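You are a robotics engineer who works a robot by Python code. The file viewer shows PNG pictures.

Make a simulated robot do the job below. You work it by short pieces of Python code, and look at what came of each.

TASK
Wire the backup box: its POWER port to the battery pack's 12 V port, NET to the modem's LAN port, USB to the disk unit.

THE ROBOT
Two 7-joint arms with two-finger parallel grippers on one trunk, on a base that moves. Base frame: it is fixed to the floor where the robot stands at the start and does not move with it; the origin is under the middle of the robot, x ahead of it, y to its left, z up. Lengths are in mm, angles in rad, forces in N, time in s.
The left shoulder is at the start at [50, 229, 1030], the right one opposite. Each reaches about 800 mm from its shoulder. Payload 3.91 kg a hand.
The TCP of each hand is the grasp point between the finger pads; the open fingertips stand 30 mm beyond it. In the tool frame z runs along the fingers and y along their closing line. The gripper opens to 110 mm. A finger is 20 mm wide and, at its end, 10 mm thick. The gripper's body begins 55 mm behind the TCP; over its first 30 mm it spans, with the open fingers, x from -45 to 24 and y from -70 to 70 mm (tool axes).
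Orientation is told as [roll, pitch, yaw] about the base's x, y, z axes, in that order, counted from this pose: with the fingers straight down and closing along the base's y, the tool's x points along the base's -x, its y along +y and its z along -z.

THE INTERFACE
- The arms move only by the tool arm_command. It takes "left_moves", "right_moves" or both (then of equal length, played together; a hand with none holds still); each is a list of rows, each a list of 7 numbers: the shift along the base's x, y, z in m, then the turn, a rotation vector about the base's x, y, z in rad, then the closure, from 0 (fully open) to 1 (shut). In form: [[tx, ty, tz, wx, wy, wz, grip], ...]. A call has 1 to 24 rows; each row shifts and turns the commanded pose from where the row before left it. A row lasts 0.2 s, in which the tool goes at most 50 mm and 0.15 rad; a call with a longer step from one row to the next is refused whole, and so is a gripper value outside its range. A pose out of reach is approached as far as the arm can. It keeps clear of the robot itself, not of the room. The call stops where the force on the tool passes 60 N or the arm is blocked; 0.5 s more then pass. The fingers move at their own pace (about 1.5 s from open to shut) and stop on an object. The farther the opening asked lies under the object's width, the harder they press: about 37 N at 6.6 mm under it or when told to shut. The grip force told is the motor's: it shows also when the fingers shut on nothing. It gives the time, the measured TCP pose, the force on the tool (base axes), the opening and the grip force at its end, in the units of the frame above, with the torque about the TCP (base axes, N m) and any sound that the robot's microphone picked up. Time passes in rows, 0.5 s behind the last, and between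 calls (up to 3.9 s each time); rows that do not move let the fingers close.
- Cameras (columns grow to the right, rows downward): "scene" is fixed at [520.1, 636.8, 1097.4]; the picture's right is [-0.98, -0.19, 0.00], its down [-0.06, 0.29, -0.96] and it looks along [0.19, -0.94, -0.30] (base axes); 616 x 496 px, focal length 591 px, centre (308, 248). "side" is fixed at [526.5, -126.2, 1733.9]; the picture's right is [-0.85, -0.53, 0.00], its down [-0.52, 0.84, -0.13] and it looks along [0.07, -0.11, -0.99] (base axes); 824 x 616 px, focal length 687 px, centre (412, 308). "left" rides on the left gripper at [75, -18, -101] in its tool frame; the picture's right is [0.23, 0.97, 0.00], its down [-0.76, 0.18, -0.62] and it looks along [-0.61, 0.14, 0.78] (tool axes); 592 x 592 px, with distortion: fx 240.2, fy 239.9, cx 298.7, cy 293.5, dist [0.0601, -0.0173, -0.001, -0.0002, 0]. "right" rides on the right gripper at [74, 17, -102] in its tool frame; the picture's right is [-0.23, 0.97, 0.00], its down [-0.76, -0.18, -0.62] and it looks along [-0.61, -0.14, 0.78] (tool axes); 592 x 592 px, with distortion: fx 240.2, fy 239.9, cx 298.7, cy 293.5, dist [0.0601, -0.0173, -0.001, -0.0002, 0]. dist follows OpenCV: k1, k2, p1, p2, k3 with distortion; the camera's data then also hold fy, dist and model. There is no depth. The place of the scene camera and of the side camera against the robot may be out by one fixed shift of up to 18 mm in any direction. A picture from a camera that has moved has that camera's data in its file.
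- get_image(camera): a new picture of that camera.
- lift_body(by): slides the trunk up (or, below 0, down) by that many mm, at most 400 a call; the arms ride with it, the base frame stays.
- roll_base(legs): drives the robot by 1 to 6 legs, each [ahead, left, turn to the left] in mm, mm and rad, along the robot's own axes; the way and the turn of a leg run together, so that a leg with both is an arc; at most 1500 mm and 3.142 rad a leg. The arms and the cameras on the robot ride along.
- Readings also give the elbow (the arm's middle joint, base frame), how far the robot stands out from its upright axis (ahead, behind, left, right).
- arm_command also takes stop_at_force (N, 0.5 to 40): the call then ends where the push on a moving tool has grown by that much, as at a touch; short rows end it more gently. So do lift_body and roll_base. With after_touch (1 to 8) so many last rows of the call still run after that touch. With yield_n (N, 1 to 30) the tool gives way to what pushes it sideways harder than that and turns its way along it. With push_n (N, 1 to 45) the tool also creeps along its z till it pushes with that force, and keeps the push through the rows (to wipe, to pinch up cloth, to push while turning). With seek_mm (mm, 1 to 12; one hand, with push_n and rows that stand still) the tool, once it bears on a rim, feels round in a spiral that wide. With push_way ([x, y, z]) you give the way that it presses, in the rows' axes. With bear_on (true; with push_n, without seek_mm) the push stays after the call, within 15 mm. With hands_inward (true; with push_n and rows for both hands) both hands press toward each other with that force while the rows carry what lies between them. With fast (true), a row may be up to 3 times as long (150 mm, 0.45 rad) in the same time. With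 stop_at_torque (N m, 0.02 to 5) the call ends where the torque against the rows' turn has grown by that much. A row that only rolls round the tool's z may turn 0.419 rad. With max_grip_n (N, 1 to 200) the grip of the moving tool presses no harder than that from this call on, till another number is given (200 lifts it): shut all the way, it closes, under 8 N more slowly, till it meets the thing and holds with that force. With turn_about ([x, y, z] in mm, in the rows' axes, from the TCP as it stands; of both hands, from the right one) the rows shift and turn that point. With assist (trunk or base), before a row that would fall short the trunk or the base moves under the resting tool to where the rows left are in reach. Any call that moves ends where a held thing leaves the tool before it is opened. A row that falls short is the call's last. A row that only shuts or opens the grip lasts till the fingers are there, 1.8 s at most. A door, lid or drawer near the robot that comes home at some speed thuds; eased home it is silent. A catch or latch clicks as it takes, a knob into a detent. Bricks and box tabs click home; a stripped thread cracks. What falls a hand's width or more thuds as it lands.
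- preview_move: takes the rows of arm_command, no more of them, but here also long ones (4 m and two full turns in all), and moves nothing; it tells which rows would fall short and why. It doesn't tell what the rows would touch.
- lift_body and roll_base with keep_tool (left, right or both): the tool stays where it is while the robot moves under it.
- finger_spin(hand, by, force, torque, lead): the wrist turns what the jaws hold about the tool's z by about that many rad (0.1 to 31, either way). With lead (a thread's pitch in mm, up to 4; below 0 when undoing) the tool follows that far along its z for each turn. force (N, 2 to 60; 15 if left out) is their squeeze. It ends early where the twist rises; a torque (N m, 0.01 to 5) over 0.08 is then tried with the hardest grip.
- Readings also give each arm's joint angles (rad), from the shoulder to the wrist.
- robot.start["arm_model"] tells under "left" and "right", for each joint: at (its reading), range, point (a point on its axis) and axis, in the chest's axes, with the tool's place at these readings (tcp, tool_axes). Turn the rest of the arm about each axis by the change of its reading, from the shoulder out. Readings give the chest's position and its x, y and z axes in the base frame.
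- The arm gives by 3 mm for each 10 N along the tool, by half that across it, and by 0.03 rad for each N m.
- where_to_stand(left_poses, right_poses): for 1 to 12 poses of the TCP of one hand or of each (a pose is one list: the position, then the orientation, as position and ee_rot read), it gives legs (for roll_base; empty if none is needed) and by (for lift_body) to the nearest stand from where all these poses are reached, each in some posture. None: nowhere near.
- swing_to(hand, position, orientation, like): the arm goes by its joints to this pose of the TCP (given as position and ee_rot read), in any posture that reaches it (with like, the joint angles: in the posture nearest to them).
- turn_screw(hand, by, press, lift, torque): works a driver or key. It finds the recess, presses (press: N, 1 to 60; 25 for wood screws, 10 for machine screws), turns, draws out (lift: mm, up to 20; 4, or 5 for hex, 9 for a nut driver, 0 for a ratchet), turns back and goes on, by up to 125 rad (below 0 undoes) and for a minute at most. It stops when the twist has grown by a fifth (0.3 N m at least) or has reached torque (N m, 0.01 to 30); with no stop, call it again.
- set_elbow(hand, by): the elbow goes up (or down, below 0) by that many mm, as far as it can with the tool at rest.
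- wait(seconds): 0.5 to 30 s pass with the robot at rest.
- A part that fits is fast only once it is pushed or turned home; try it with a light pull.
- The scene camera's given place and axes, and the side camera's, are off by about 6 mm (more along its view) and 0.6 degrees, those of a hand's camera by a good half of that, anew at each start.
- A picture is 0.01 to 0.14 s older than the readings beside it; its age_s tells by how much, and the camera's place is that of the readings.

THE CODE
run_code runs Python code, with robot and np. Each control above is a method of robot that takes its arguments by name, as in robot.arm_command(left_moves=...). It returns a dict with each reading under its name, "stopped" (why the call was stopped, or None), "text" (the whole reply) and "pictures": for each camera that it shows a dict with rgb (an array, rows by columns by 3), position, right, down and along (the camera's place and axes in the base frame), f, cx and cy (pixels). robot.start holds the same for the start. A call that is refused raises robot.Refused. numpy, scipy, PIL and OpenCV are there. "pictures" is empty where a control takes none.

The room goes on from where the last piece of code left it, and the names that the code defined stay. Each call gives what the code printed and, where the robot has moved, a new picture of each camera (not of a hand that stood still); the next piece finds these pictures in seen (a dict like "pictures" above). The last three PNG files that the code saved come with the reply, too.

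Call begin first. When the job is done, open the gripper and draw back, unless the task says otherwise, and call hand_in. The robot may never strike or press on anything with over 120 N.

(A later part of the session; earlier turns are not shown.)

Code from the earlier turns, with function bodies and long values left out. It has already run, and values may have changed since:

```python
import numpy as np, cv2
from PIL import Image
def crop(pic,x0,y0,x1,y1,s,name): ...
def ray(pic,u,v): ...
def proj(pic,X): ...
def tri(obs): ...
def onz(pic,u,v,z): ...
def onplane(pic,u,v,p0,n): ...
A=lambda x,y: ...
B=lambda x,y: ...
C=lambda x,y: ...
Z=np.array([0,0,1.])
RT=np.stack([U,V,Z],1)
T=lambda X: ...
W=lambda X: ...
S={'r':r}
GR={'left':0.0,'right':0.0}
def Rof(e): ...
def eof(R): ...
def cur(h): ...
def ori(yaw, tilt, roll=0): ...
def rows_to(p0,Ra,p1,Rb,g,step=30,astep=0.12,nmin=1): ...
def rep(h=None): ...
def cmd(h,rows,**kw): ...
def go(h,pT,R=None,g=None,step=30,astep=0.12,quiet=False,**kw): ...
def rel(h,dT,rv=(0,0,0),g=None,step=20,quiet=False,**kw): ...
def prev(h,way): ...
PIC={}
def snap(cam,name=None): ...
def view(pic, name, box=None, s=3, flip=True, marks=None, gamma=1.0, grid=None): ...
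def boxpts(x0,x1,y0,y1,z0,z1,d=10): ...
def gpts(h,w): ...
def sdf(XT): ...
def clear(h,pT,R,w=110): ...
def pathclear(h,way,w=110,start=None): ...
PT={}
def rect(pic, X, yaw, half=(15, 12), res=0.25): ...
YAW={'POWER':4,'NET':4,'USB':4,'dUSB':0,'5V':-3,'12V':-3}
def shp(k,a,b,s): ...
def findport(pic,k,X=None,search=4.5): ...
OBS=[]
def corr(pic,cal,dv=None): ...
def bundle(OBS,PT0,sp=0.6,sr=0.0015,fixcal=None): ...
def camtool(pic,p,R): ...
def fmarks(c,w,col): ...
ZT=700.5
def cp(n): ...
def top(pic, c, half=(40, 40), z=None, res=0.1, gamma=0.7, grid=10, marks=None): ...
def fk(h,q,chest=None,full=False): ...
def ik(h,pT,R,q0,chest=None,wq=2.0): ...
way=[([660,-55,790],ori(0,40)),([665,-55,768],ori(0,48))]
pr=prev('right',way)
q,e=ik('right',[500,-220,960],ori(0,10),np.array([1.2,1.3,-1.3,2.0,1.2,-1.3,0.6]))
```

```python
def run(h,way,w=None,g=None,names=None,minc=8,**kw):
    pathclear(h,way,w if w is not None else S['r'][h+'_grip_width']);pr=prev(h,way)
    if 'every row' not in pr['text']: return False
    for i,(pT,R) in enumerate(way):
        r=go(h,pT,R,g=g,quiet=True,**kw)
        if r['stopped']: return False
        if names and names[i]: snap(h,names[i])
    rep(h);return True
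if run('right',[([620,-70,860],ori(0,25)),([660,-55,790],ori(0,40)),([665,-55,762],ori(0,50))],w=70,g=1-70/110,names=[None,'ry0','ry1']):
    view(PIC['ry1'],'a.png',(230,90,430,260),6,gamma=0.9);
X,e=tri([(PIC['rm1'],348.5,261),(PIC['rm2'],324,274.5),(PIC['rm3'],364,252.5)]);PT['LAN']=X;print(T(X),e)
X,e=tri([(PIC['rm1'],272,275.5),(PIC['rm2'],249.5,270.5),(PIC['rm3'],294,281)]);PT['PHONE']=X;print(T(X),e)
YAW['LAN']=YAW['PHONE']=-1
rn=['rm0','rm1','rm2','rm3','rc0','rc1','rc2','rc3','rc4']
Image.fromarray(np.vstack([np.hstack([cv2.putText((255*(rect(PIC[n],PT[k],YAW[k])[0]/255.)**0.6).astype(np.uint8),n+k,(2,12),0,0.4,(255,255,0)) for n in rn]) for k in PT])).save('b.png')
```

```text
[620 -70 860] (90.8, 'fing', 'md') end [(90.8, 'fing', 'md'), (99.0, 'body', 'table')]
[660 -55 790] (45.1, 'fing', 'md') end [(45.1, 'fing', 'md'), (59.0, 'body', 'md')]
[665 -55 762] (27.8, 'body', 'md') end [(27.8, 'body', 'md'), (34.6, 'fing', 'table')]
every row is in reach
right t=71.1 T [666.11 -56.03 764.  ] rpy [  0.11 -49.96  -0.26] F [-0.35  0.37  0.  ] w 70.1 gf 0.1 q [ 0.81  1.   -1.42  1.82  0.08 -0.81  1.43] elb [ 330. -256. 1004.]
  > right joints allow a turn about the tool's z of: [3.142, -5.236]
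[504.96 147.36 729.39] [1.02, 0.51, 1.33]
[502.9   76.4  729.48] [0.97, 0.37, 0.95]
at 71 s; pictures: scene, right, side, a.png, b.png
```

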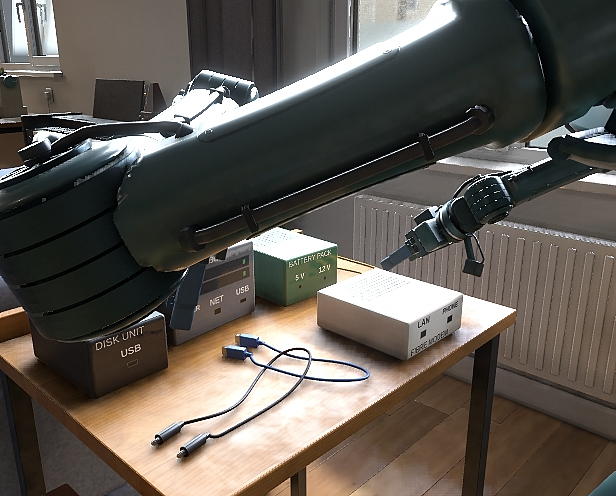

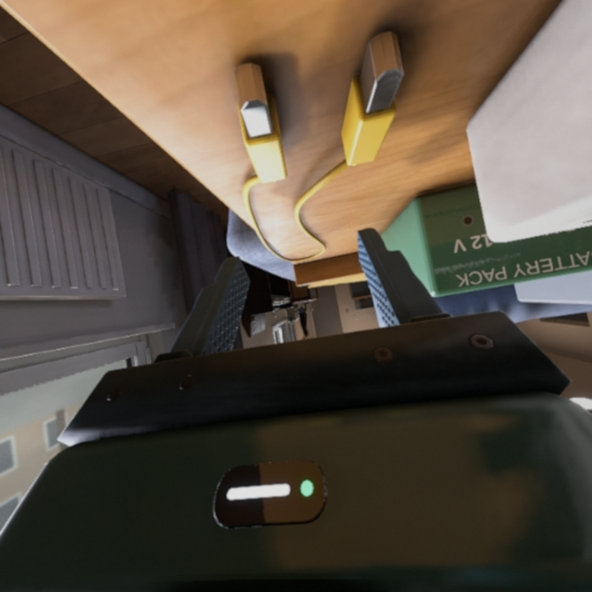

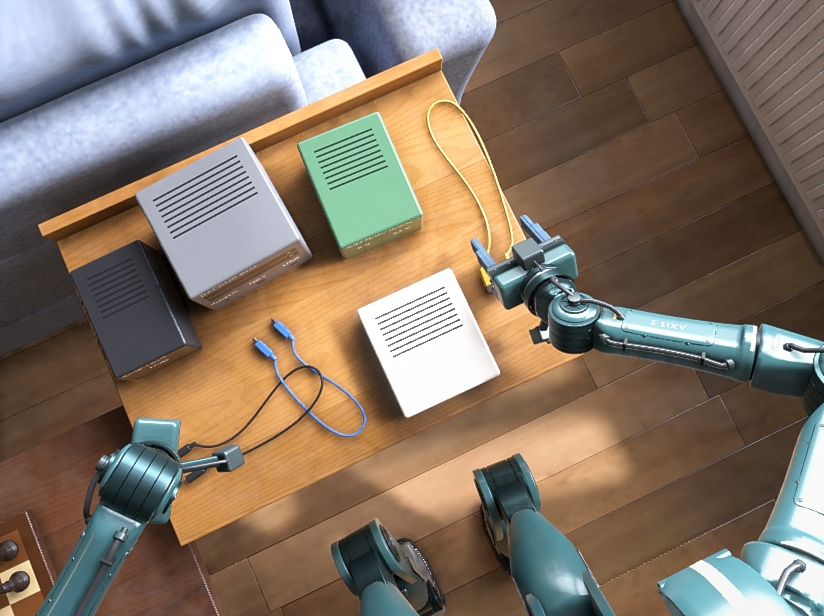

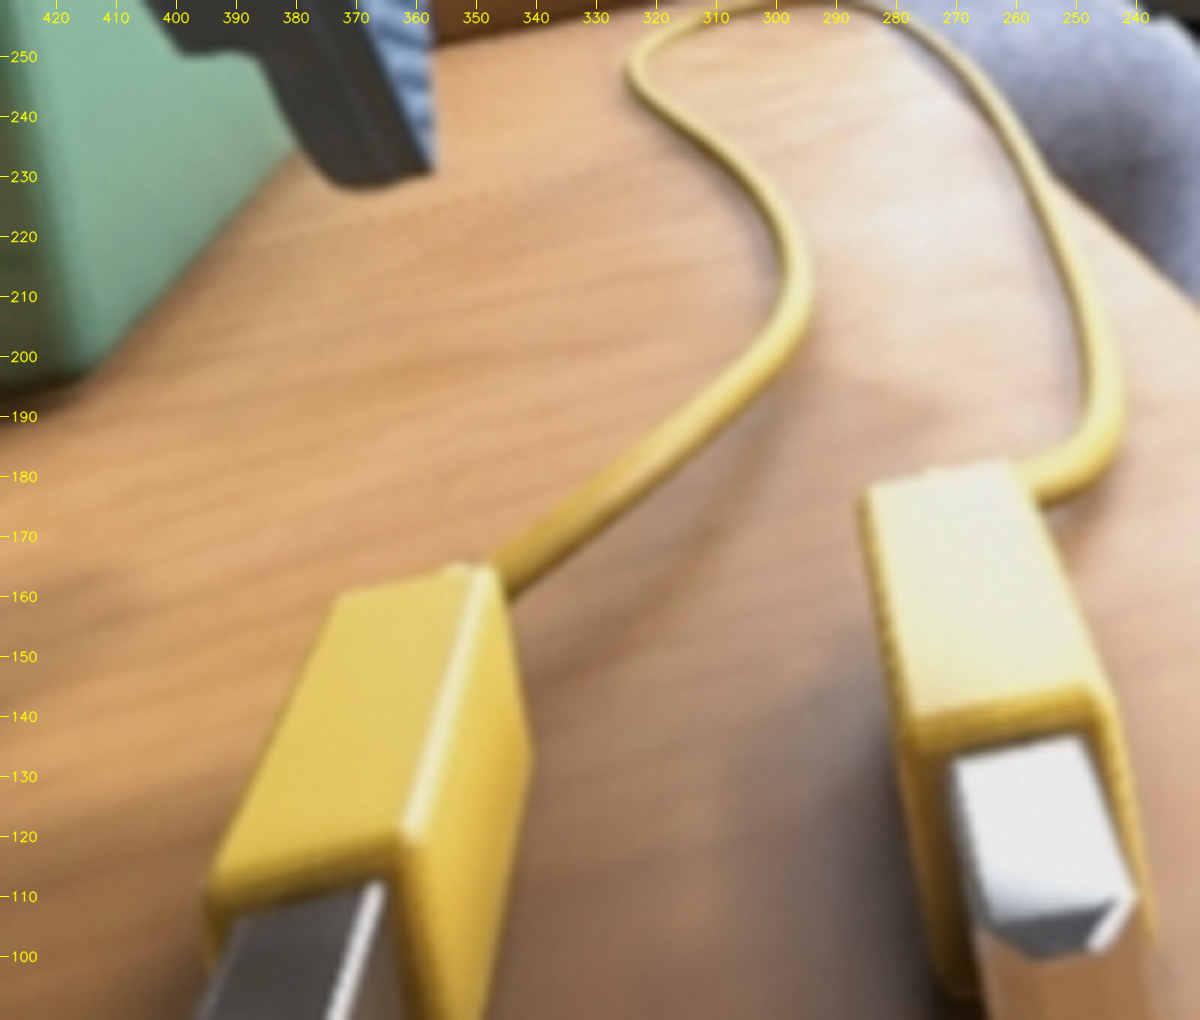

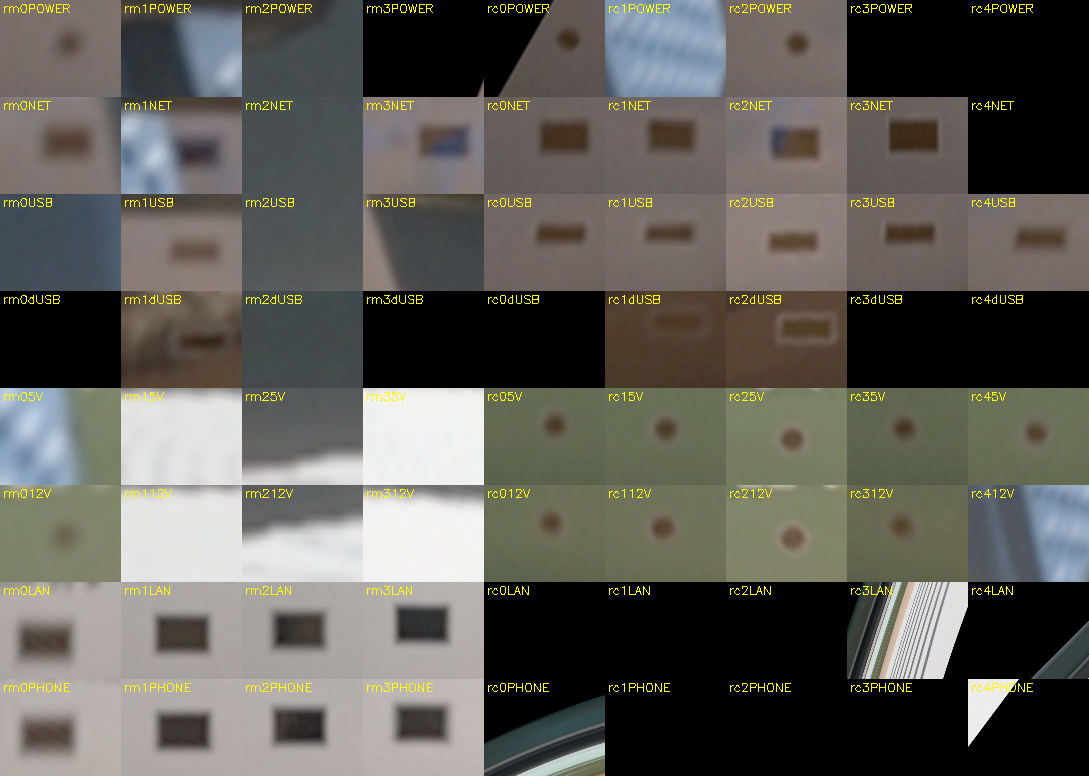

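```python
use2={'POWER':'rm0 rc2','NET':'rc0 rc1 rc2 rc3 rm3','USB':'rm1 rc0 rc1 rc2 rc3 rc4','dUSB':'rc2','5V':'rc0 rc1 rc2 rc3 rc4','12V':'rm0 rc0 rc1 rc2 rc3 ry1','LAN':'rm0 rm1 rm2 rm3','PHONE':'rm0 rm1 rm2 rm3'}
O2=[]
for k,s in use2.items():
    for n in s.split():
        uv,c,ab=findport(PIC[n],k,search=6);O2.append((n,k,uv,c))
print([(n,k,round(c,2)) for n,k,uv,c in O2 if c<0.93])
OBS=OBS+[o for o in O2 if o[3]>0.8]
CAL,pt,DV=bundle(OBS,PT);PT.update(pt)
view(PIC['ry1'],'a.png',(220,20,420,190),6,gamma=0.9);
Image.fromarray(np.hstack([top(cp(n),(625,-35),(40,35),z=ZT+16,res=0.125) for n in ('ry1','ry0','rc4')])).save('b.png')
```

```text
[('rc2', 'dUSB', 0.89), ('rm0', '12V', 0.92)]
rms px 0.074773788037335 max 0.1992804570721205
L cal [2.4  3.06 2.43] [-0.51 -0.08 -0.11] sd [0.73 1.15 0.77] [0.13 0.1  0.09]
R cal [-0.72 -1.54  0.59] [-0.02  0.25 -0.05] sd [0.76 1.24 0.77] [0.12 0.1  0.09]
12V [751.45  73.12 730.51] sd [0.71 0.71 1.25]
5V [754.42 133.   730.63] sd [0.68 0.68 1.2 ]
LAN [502.67 148.42 729.24] sd [0.82 0.7  1.27]
NET [776.13 293.17 730.83] sd [0.71 0.68 1.17]
PHONE [501.28  77.99 729.13] sd [0.79 0.74 1.3 ]
POWER [772.42 348.02 730.82] sd [0.74 0.7  1.18]
USB [779.87 238.28 730.81] sd [0.68 0.69 1.18]
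dUSB [726.2  469.87 730.74] sd [0.92 0.74 1.22]
view noise [0.66 0.83 0.58] [0.89 0.7  1.64]
at 71 s; pictures: a.png, b.png
```

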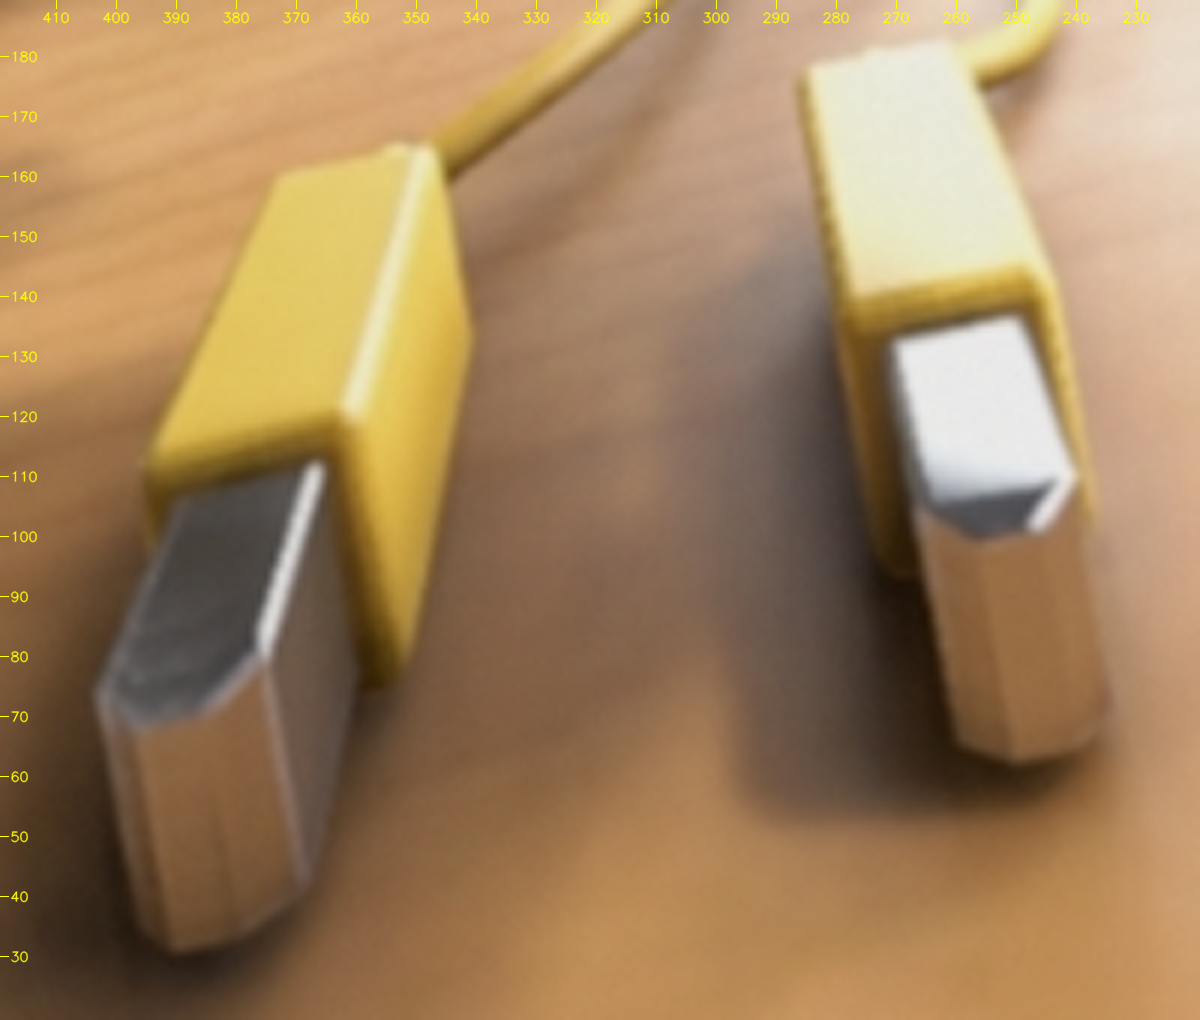

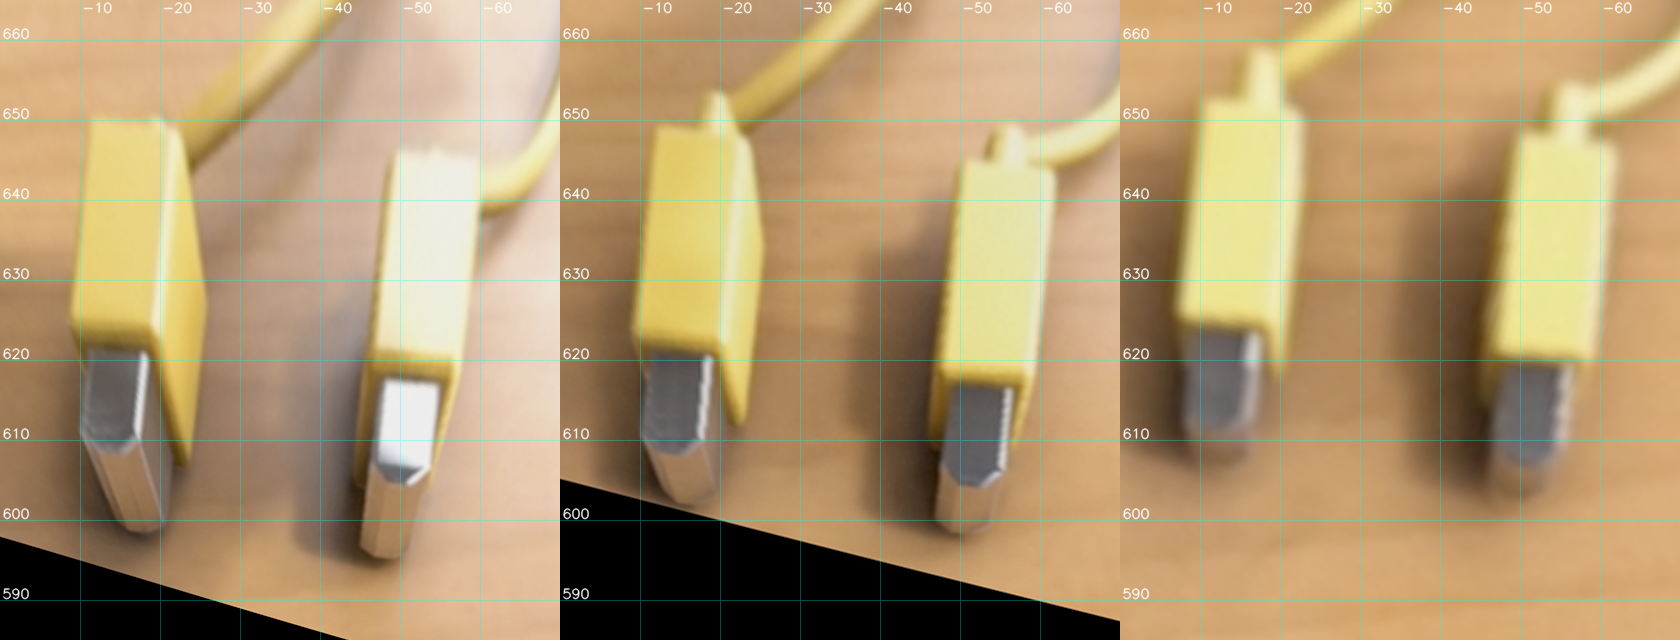

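```python
DEV={'bk':[776.1,293.2,3.88,168,168,821],'dk':[726.2,470,0,106,166,777],'bt':[752.9,103,-2.85,126,170,786],'md':[502,113.2,-1.1,146,166,761]}
YAW.update({'POWER':3.88,'NET':3.88,'USB':3.88,'5V':-2.85,'12V':-2.85,'LAN':-1.1,'PHONE':-1.1})
CS={'left':[],'right':[]}
def snap(cam,name=None):
    p=robot.get_image(camera=cam)['pictures'][cam]
    if cam in CS:
        p['hand']=cam;p['tcp'],p['R']=cur(cam);p['w']=S['r'][cam+'_grip_width']
        c=camtool(p,p['tcp'],p['R']);CS[cam].append(np.concatenate([c['position'],c['right'],c['down'],c['along']]))
    if name: PIC[name]=p
    return p
STATED={'left':np.array([75.,-18,-101]),'right':np.array([74.,17,-102])}
def ctool(h,pic):
    m=np.mean(CS[h],0);q=dict(pic);q['position']=np.clip(m[:3],STATED[h]-.5,STATED[h]+.5);q['right'],q['down'],q['along']=m[3:6],m[6:9],m[9:12]
    return corr(q,CAL['L' if h=='left' else 'R'])
def cam(pic):
    # calibrated world camera, averaging the picture's own pose with that from the TCP reading
    h=pic['hand'];a=corr(pic,CAL['L' if h=='left' else 'R']);c=ctool(h,pic);q=dict(a)
    q['position']=(a['position']+pic['tcp']+pic['R']@c['position'])/2
    M=np.stack([a[k]+pic['R']@c[k] for k in ('right','down','along')],1);u_,s_,vt=np.linalg.svd(M);q['right'],q['down'],q['along']=(u_@vt).T
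    return q
def tcp_of(c,h):
    # tool pose from a (refined) world camera
    ct=ctool(h,c);Mw=np.stack([c[k] for k in ('right','down','along')],1);Mt=np.stack([ct[k] for k in ('right','down','along')],1)
    R=Mw@Mt.T;return c['position']-R@ct['position'],R
def grasp_pose(cT,yaw,tilt,gap=0.8):
    # TCP so that the finger end's middle lies over the point cT, lowest corner 'gap' above the table
    R=ori(yaw,tilt);t=np.radians(tilt)
    tipc=np.array([cT[0],cT[1],ZT+gap+10*abs(np.sin(t))])
    return tipc-T(R[:,2])*30,R
snap('right')
run('right',[([620,-70,860],ori(0,20)),([520,-120,900],ori(0,10))])
gp,gR=grasp_pose((600.3,507.5),99.5,15);print(gp)
run('left',[(gp+[0,0,70],gR),(gp+[0,0,22],gR)],w=32,g=1-32/110,names=['k2','k3'])
Image.fromarray(np.hstack([top(cam(PIC[n]),(590,505),(35,35),res=0.1) for n in ('k2','k3')])).save('a.png')
```

```text
[620 -70 860] (31.3, 'body', 'md') end [(92.1, 'fing', 'md'), (99.0, 'body', 'table')]
[ 520 -120  900] (92.1, 'fing', 'md') end [(99.0, 'body', 'table'), (99.0, 'cam', 'table')]
every row is in reach
right t=73.8 T [ 517.73 -120.33  900.7 ] rpy [ -0.   -10.14  -0.03] F [0.31 0.07 0.3 ] w 70.1 gf 0.1 q [ 1.19  1.44 -1.32  2.21  1.33 -1.37  0.77] elb [ 252. -313. 1111.]
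  > right joints allow a turn about the tool's z of: [2.094, -3.665]
[601.58 499.84 732.87]
[601.58 499.84 802.87] (70.8, 'fing', 'table') end [(70.8, 'fing', 'table'), (88.0, 'body', 'dk')]
[601.58 499.84 754.87] (22.8, 'fing', 'table') end [(22.8, 'fing', 'table'), (55.3, 'body', 'dk')]
every row is in reach
left t=76.2 T [600.12 503.41 754.  ] rpy [ -0.17 -14.95  99.32] F [-0.42  0.68  0.3 ] w 32.2 gf 0.0 q [ 0.76  0.74 -1.04  1.64  0.84 -1.74  2.48] elb [380. 648. 962.]
  > left joints allow a turn about the tool's z of: [5.76, -1.396]
at 76 s; pictures: scene, right, left, side, a.png
```

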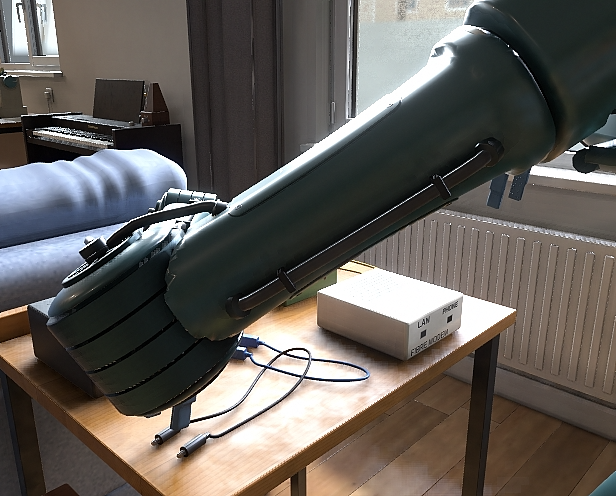

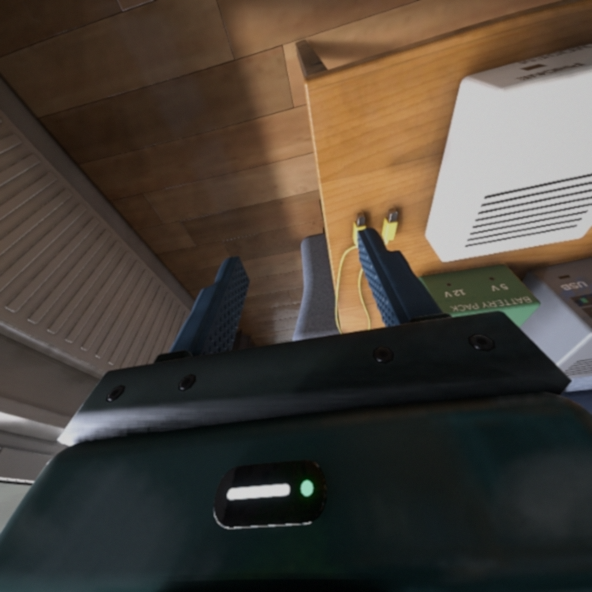

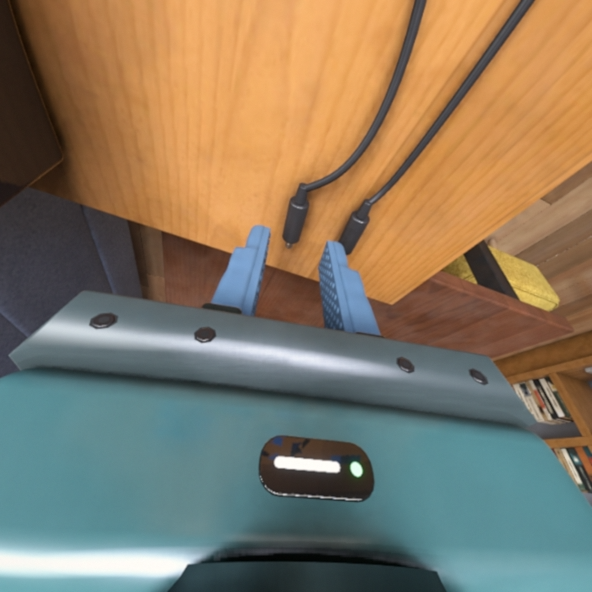

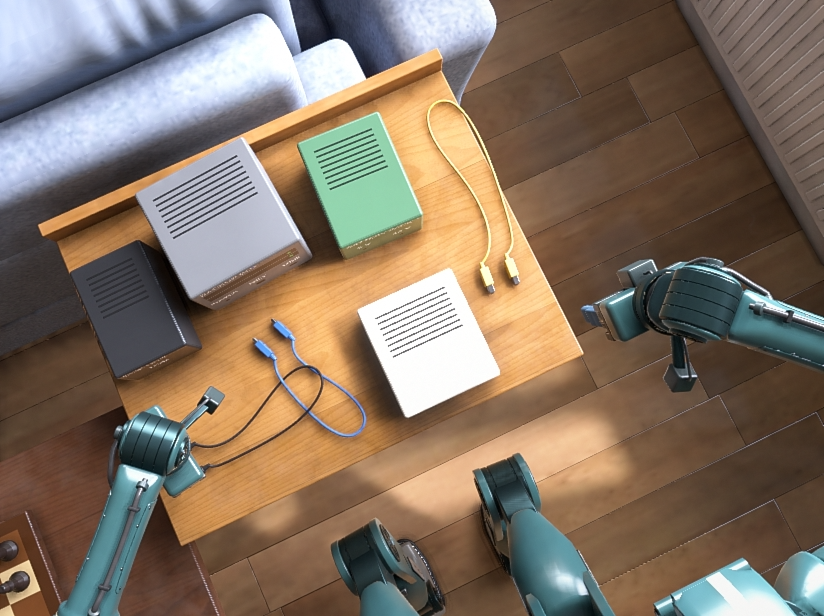

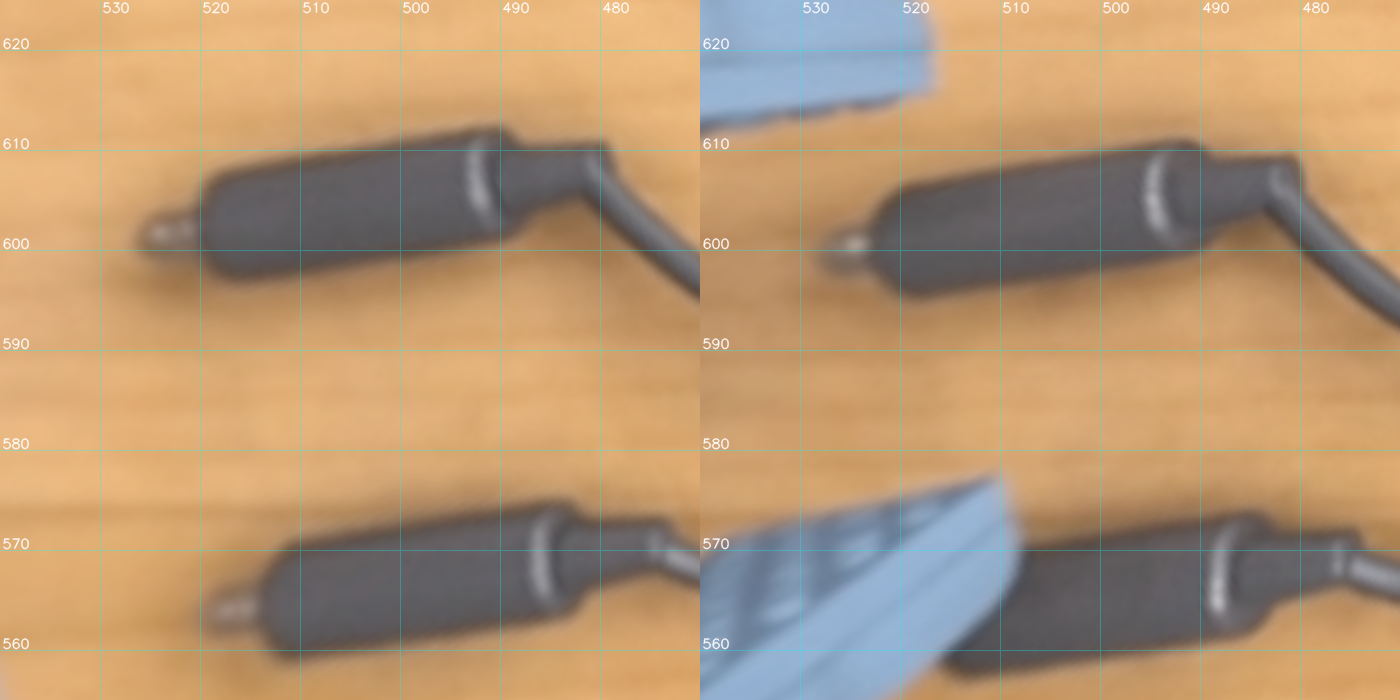

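```python
def settle(h=None,t=0.6,q=False):
    S['r']=robot.wait(seconds=t)
    if not q: rep(h)
settle('left');snap('left','k4')
def plugc(pic):
    c=cam(pic);g=pic['rgb'].astype(float);
    # dark body centroid inside a window round the plug
    res=0.2;a=np.arange(590,618,res);b=np.arange(495,514,res);bb,aa=np.meshgrid(b,a)
    Q=np.stack([aa,bb,np.full_like(aa,ZT+5.5)],-1);uv=proj(c,Q.reshape(-1,3)@RT.T).reshape(*aa.shape,2).astype(np.float32)
    im=cv2.remap(pic['rgb'],uv[...,0],uv[...,1],cv2.INTER_CUBIC).astype(float);m=(im[...,0]-im[...,2]<25)&(im[...,2]<110)
    return aa[m].mean()
def blob(pic,u,v,r=22):
    g=pic['rgb'][v-r:v+r,u-r:u+r].astype(float);m=np.clip((70-(g[...,0]-g[...,2]))/50,0,1)*(g[...,2]<130)
    yy,xx=np.mgrid[v-r:v+r,u-r:u+r];return np.array([(xx*m).sum()/m.sum(),(yy*m).sum()/m.sum()])
g0=cv2.cvtColor(PIC['k4']['rgb'],cv2.COLOR_RGB2GRAY)
def shift(pa,pb,box):
    x0,y0,x1,y1=box;a=cv2.cvtColor(pa['rgb'],cv2.COLOR_RGB2GRAY).astype(np.float32);b=cv2.cvtColor(pb['rgb'],cv2.COLOR_RGB2GRAY).astype(np.float32)
    M=np.array([[1,0,x0],[0,1,y0]],np.float32)
    cc,M=cv2.findTransformECC(a[y0:y1,x0:x1],b,M,cv2.MOTION_TRANSLATION,(3,100,1e-6),None,3)
    return M[:,2]-[x0,y0]
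bx=(278,175,318,232)
print('k3->k4',shift(PIC['k3'],PIC['k4'],bx))
for d in ([1,0,0],[1,0,0],[-1,0,0],[-1,0,0],[0,1,0],[0,-1,0],[0,-1,0],[0,1,0]):
    rel('left',d,quiet=True);settle(q=True);p=snap('left');print(d,T(p['tcp']),shift(PIC['k4'],p,bx))
```

```text
left t=76.8 T [599.95 503.3  754.2 ] rpy [ -0.17 -14.84  99.32] F [-0.18 -1.41  0.3 ] w 32.2 gf 0.1 q [ 0.76  0.74 -1.04  1.64  0.84 -1.74  2.48] elb [380. 648. 962.]
k3->k4 [-0.34 -0.69]
[1, 0, 0] [601.64 501.17 755.4 ] [0.69 1.51]
[1, 0, 0] [602.55 501.98 755.2 ] [2.81 2.58]
[-1, 0, 0] [602.5  502.06 755.1 ] [2.73 2.47]
[-1, 0, 0] [602.79 501.78 754.1 ] [1.59 2.53]
[0, 1, 0] [601.42 503.04 753.1 ] [0.87 1.17]
[0, -1, 0] [601.09 502.24 754.6 ] [-0.63  1.6 ]
[0, -1, 0] [601.78 501.14 754.8 ] [0.09 3.13]
[0, 1, 0] [600.73 502.26 754.4 ] [-0.6   1.62]
at 85 s; pictures: scene, side
```

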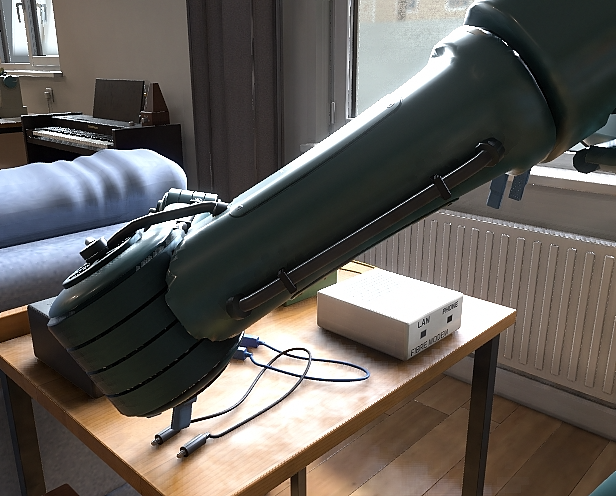

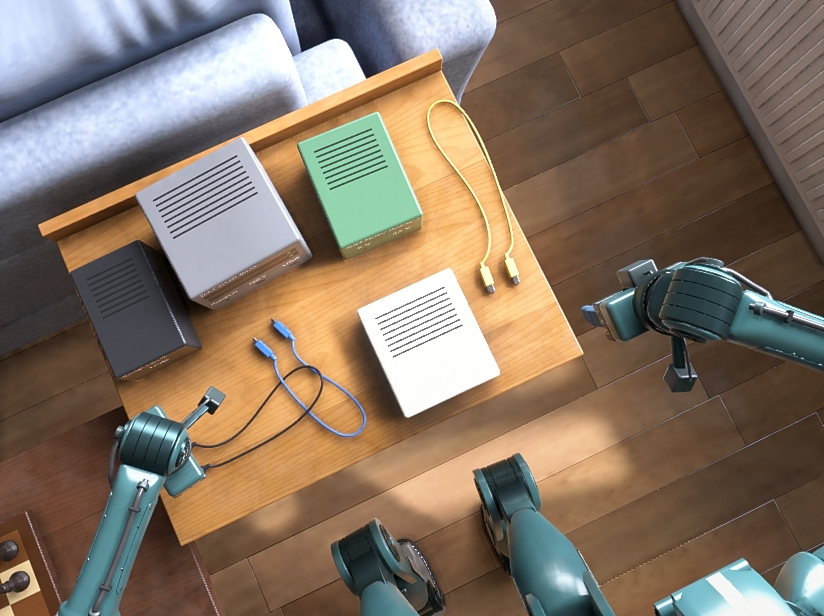

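```python
gp,gR=grasp_pose((603.2,504.6),99.5,15);print(gp)
go('left',gp+[0,0,8],gR,step=5)
rel('left',[0,0,-14],step=1.5,stop_at_force=2.5)
rel('left',[0,0,0.8],quiet=True);settle('left')
p=snap('left','k5');view(p,'a.png',(240,180,360,300),7,gamma=0.7);
```

```text
[604.48 496.94 732.87]
left t=86.3 T [604.31 495.77 741.8 ] rpy [ -0.17 -14.84  99.32] F [ 0.02  0.72 -0.3 ] w 32.2 gf 0.0 q [ 0.75  0.71 -1.05  1.6   0.82 -1.71  2.48] elb [383. 640. 955.]
  > left joints allow a turn about the tool's z of: [5.76, -1.396]
left t=88.7 T [605.62 497.06 730.9 ] rpy [ -0.17 -14.84  99.32] F [-0.67 -0.06 -0.8 ] w 32.2 gf 0.1 q [ 0.74  0.7  -1.06  1.57  0.81 -1.69  2.47] elb [382. 640. 953.]
STOPPED: stopped in row 9 (left hand): the force on the tool changed by as much as was asked; the commanded pose now lies on the row's line, as far along as the tool got
  > left joints allow a turn about the tool's z of: [5.76, -1.396]
  > stopped in row 9 (left hand): the force on the tool changed by as much as was asked; the commanded pose now lies on the row's line, as far along as the tool got
left t=89.9 T [602.97 496.58 732.6 ] rpy [ -0.17 -14.84  99.32] F [ 0.11 -0.17  0.4 ] w 32.2 gf 0.0 q [ 0.74  0.7  -1.06  1.58  0.81 -1.69  2.48] elb [380. 638. 953.]
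at 90 s; pictures: scene, left, side, a.png
```

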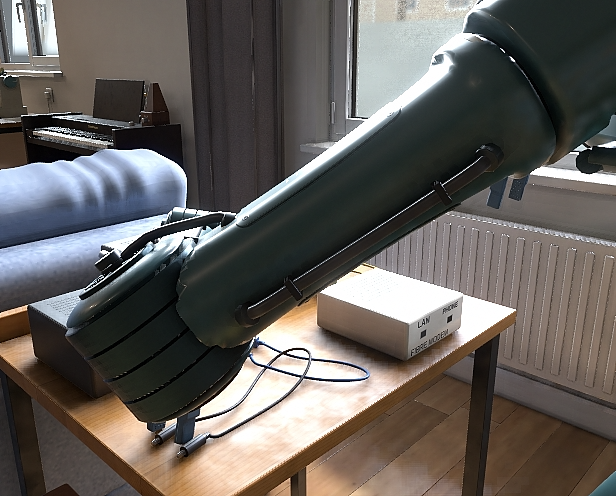

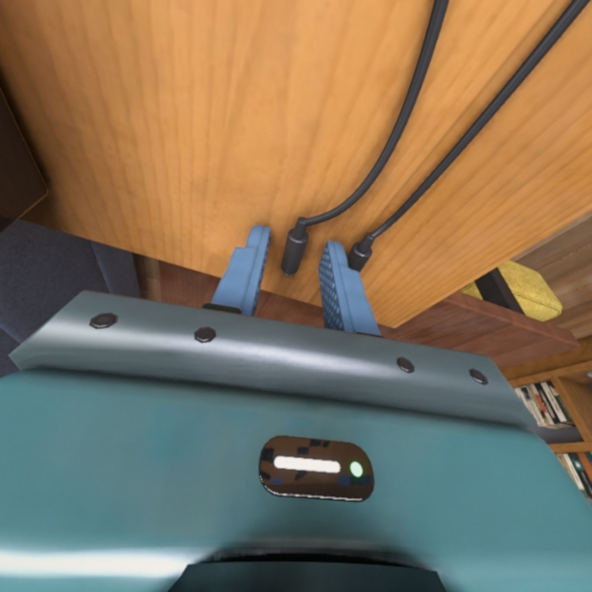

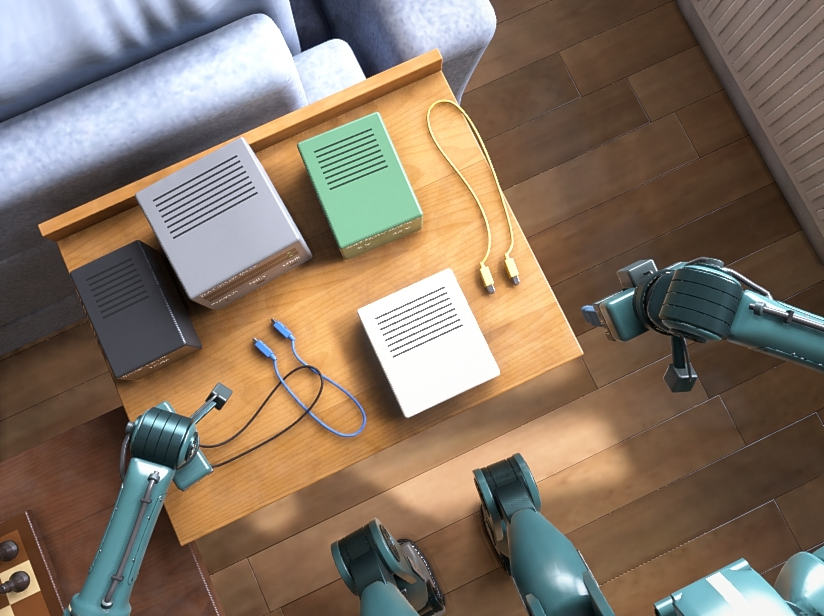

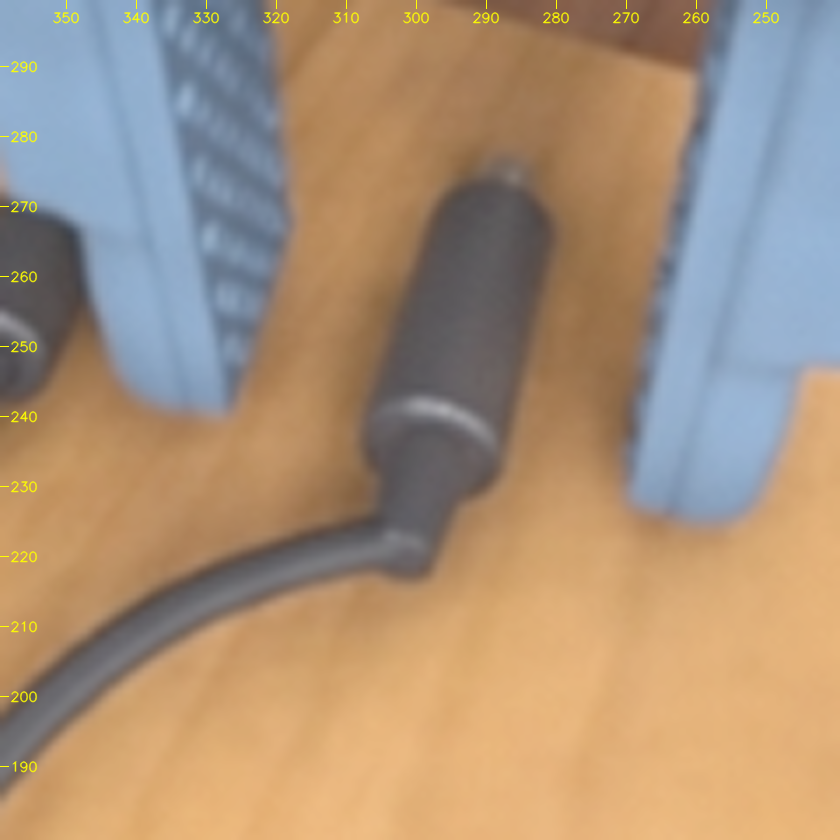

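```python
def grip(h,g,n=1,**kw):
    GR[h]=g;cmd(h,[[0,0,0,0,0,0,float(g)]]*n,**kw);rep(h)
grip('left',1-16/110);grip('left',1.0,max_grip_n=35);settle('left')
snap('left','k6')
rel('left',[0,0,40],step=8);settle('left')
snap('left','k7')
Image.fromarray(np.hstack([view(PIC[n],None,(260,200,330,300),8,gamma=0.7) for n in ('k5','k6','k7')])).save('a.png')
```

```text
left t=90.4 T [602.97 496.58 732.6 ] rpy [ -0.17 -14.84  99.32] F [-0.56  0.71  0.6 ] w 16.2 gf 0.0 q [ 0.74  0.7  -1.06  1.58  0.81 -1.69  2.48] elb [380. 638. 953.]
  > left joints allow a turn about the tool's z of: [5.76, -1.396]
left t=91.0 T [602.97 496.58 732.6 ] rpy [ -0.17 -14.84  99.32] F [-0.37  0.59 -0.3 ] w 11.2 gf 37.3 q [ 0.74  0.7  -1.06  1.58  0.81 -1.69  2.48] elb [380. 638. 953.]
  > left joints allow a turn about the tool's z of: [5.76, -1.396]
left t=91.6 T [602.97 496.58 732.6 ] rpy [ -0.17 -14.84  99.32] F [ 0.19 -0.12  0.1 ] w 11.2 gf 37.0 q [ 0.74  0.7  -1.06  1.58  0.81 -1.69  2.48] elb [380. 638. 953.]
left t=93.1 T [604.89 497.67 770.6 ] rpy [ -0.17 -14.95  99.32] F [ 0.24 -0.2  -0.6 ] w 11.2 gf 37.0 q [ 0.78  0.73 -1.02  1.66  0.85 -1.79  2.48] elb [384. 647. 961.]
  > left joints allow a turn about the tool's z of: [5.585, -0.698]
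left t=93.7 T [604.97 497.36 770.6 ] rpy [ -0.17 -14.84  99.32] F [ 0.29 -0.65 -0.6 ] w 11.2 gf 37.2 q [ 0.78  0.73 -1.02  1.66  0.85 -1.79  2.48] elb [384. 647. 961.]
at 94 s; pictures: scene, left, side, a.png
```

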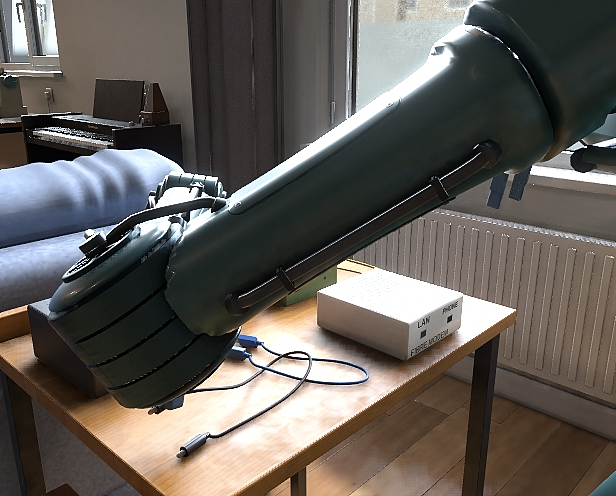

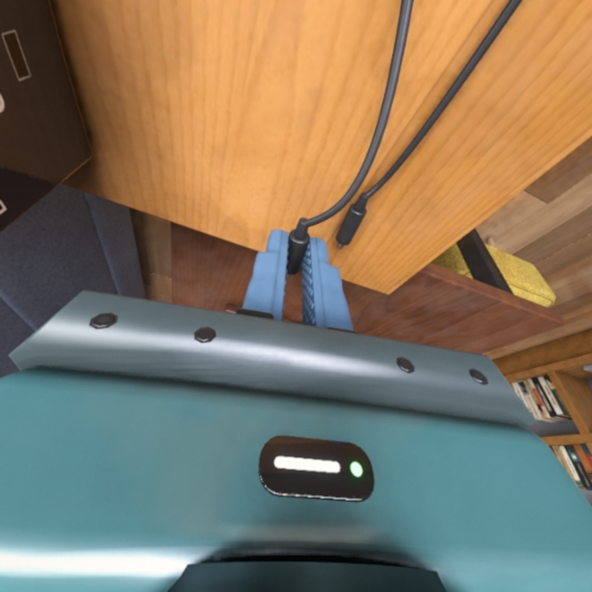

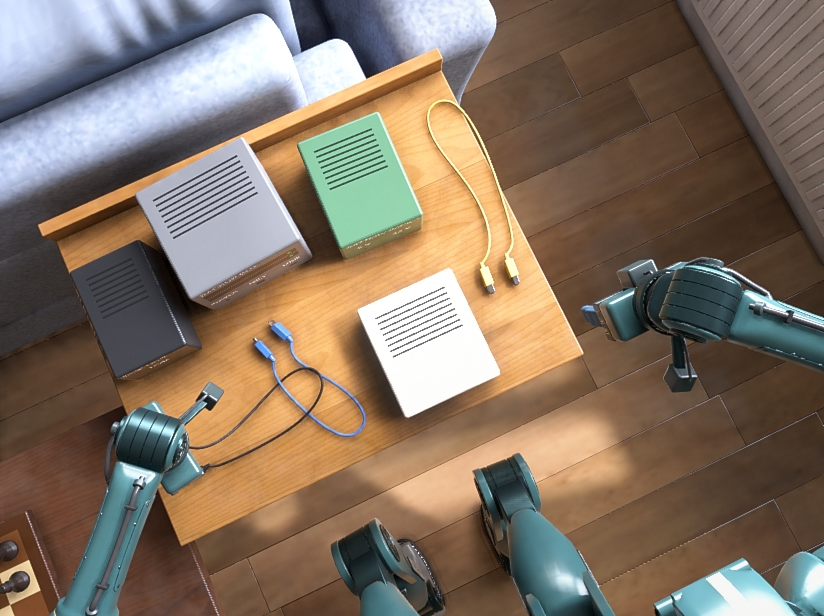

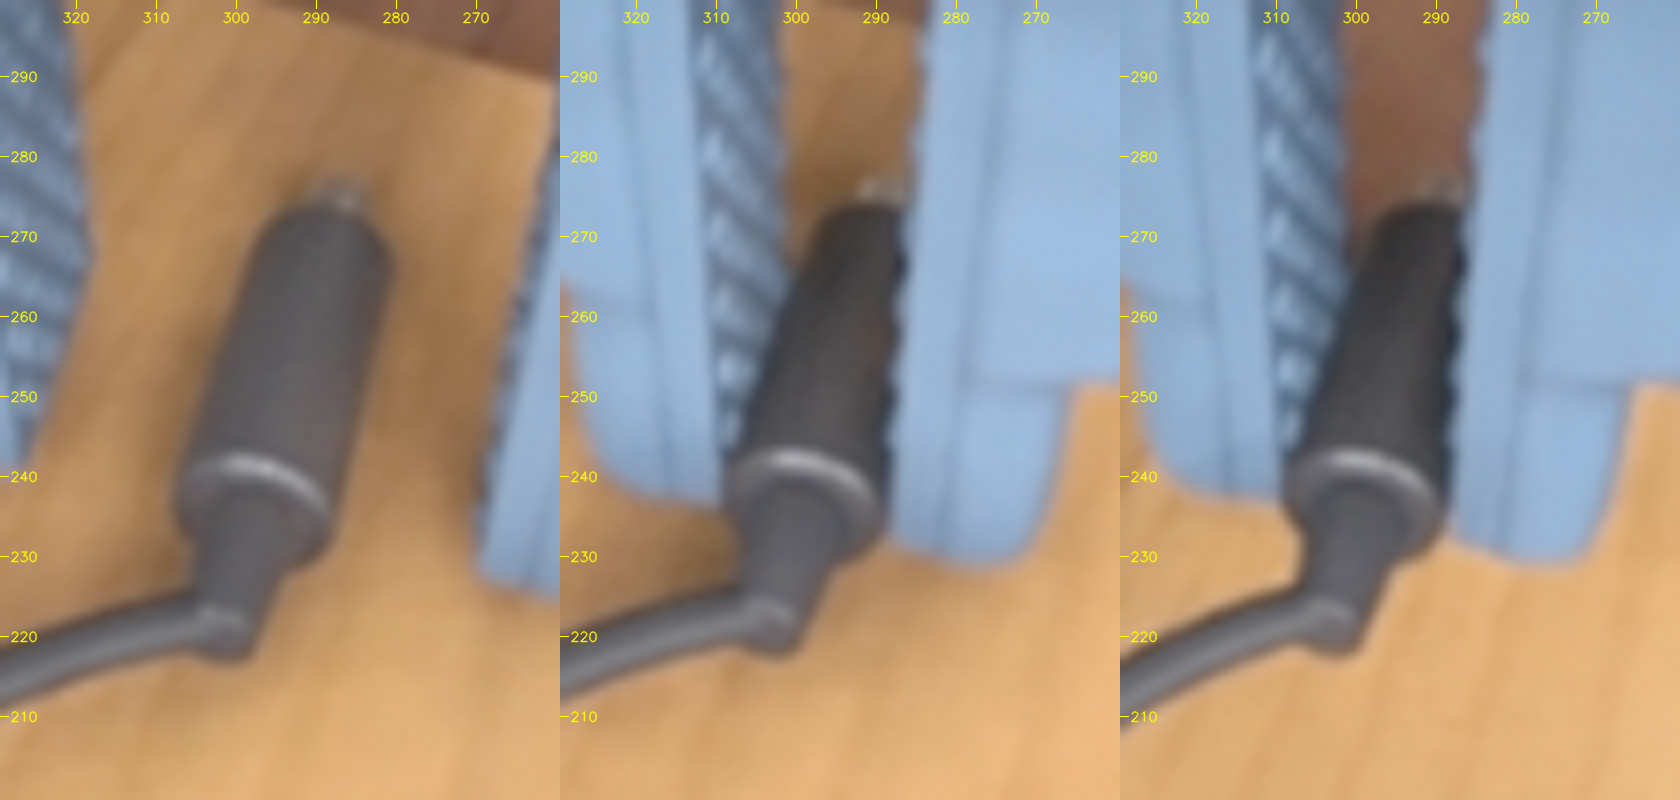

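```python
def circ(c,a,r,n=32):
    a=a/np.linalg.norm(a);e1=np.cross(a,[0,1,0.01]);e1/=np.linalg.norm(e1);e2=np.cross(a,e1);t=np.linspace(0,2*np.pi,n)
    return c+r*(np.cos(t)[:,None]*e1+np.sin(t)[:,None]*e2)
def barrel_marks(c,rear,a,L=28,Lp=9.5,col=(0,255,0)):
    return [(proj(c,circ(rear,a,5.5)),col),(proj(c,circ(rear+a*L,a,5.5)),col),(proj(c,circ(rear+a*(L+Lp-1.5),a,2.75)),(255,0,0)),(proj(c,rear+a*(L+Lp)),(255,0,0))]
p6=PIC['k6'];c6=cam(p6)
rearW=onz(c6,299.3,236.0,ZT+5.5);p6t,R6=tcp_of(c6,'left')
rear_t=R6.T@(rearW-p6t);ax_t=R6.T@W([np.cos(np.radians(99.32)),np.sin(np.radians(99.32)),0]);print(rear_t,ax_t,T(p6t))
ct=ctool('left',p6)
view(p6,'a.png',(260,200,330,300),9,gamma=0.7,marks=barrel_marks(ct,rear_t,ax_t))
tip_t=rear_t+ax_t*37.5;print(tip_t)
def port_pose(k,tip_t,tilt,back,dy=0,dz=0,dyaw=0):
    R=ori(YAW[k]+dyaw,tilt);n=np.array([np.cos(np.radians(YAW[k])),np.sin(np.radians(YAW[k])),0]);l=np.array([-n[1],n[0],0])
    return T(PT[k])-back*n+dy*l+dz*Z-T(R@tip_t),R
pp,pR=port_pose('POWER',tip_t,15,20);print(pp,clear('left',*port_pose('POWER',tip_t,15,-9.5),w=24))
run('left',[([640,455,772],ori(60,15)),([680,400,770],ori(20,15))],step=12,astep=0.08)
```

```text
[12.89 -0.49 24.29] [-0.97  0.    0.26] [603.68 496.24 732.78]
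[-23.36  -0.45  33.9 ]
[721.16 344.99 757.52] [(4.4, 'fing', 'bk'), (6.1, 'body', 'bk'), (25.5, 'fing', 'table')]
[640 455 772] (38.5, 'fing', 'table') end [(39.9, 'fing', 'table'), (57.9, 'body', 'dk')]
[680 400 770] (32.3, 'fing', 'dk') end [(32.3, 'fing', 'dk'), (37.9, 'fing', 'table')]
every row is in reach
left t=98.2 T [678.22 402.58 769.1 ] rpy [  0.17 -15.18  20.2 ] F [-0.45 -0.04 -0.3 ] w 11.2 gf 36.9 q [ 0.98  0.59 -1.28  1.54  0.83 -1.42  1.28] elb [434. 610. 984.]
  > left joints allow a turn about the tool's z of: [4.538, -2.618]
at 98 s; pictures: scene, left, side, a.png
```

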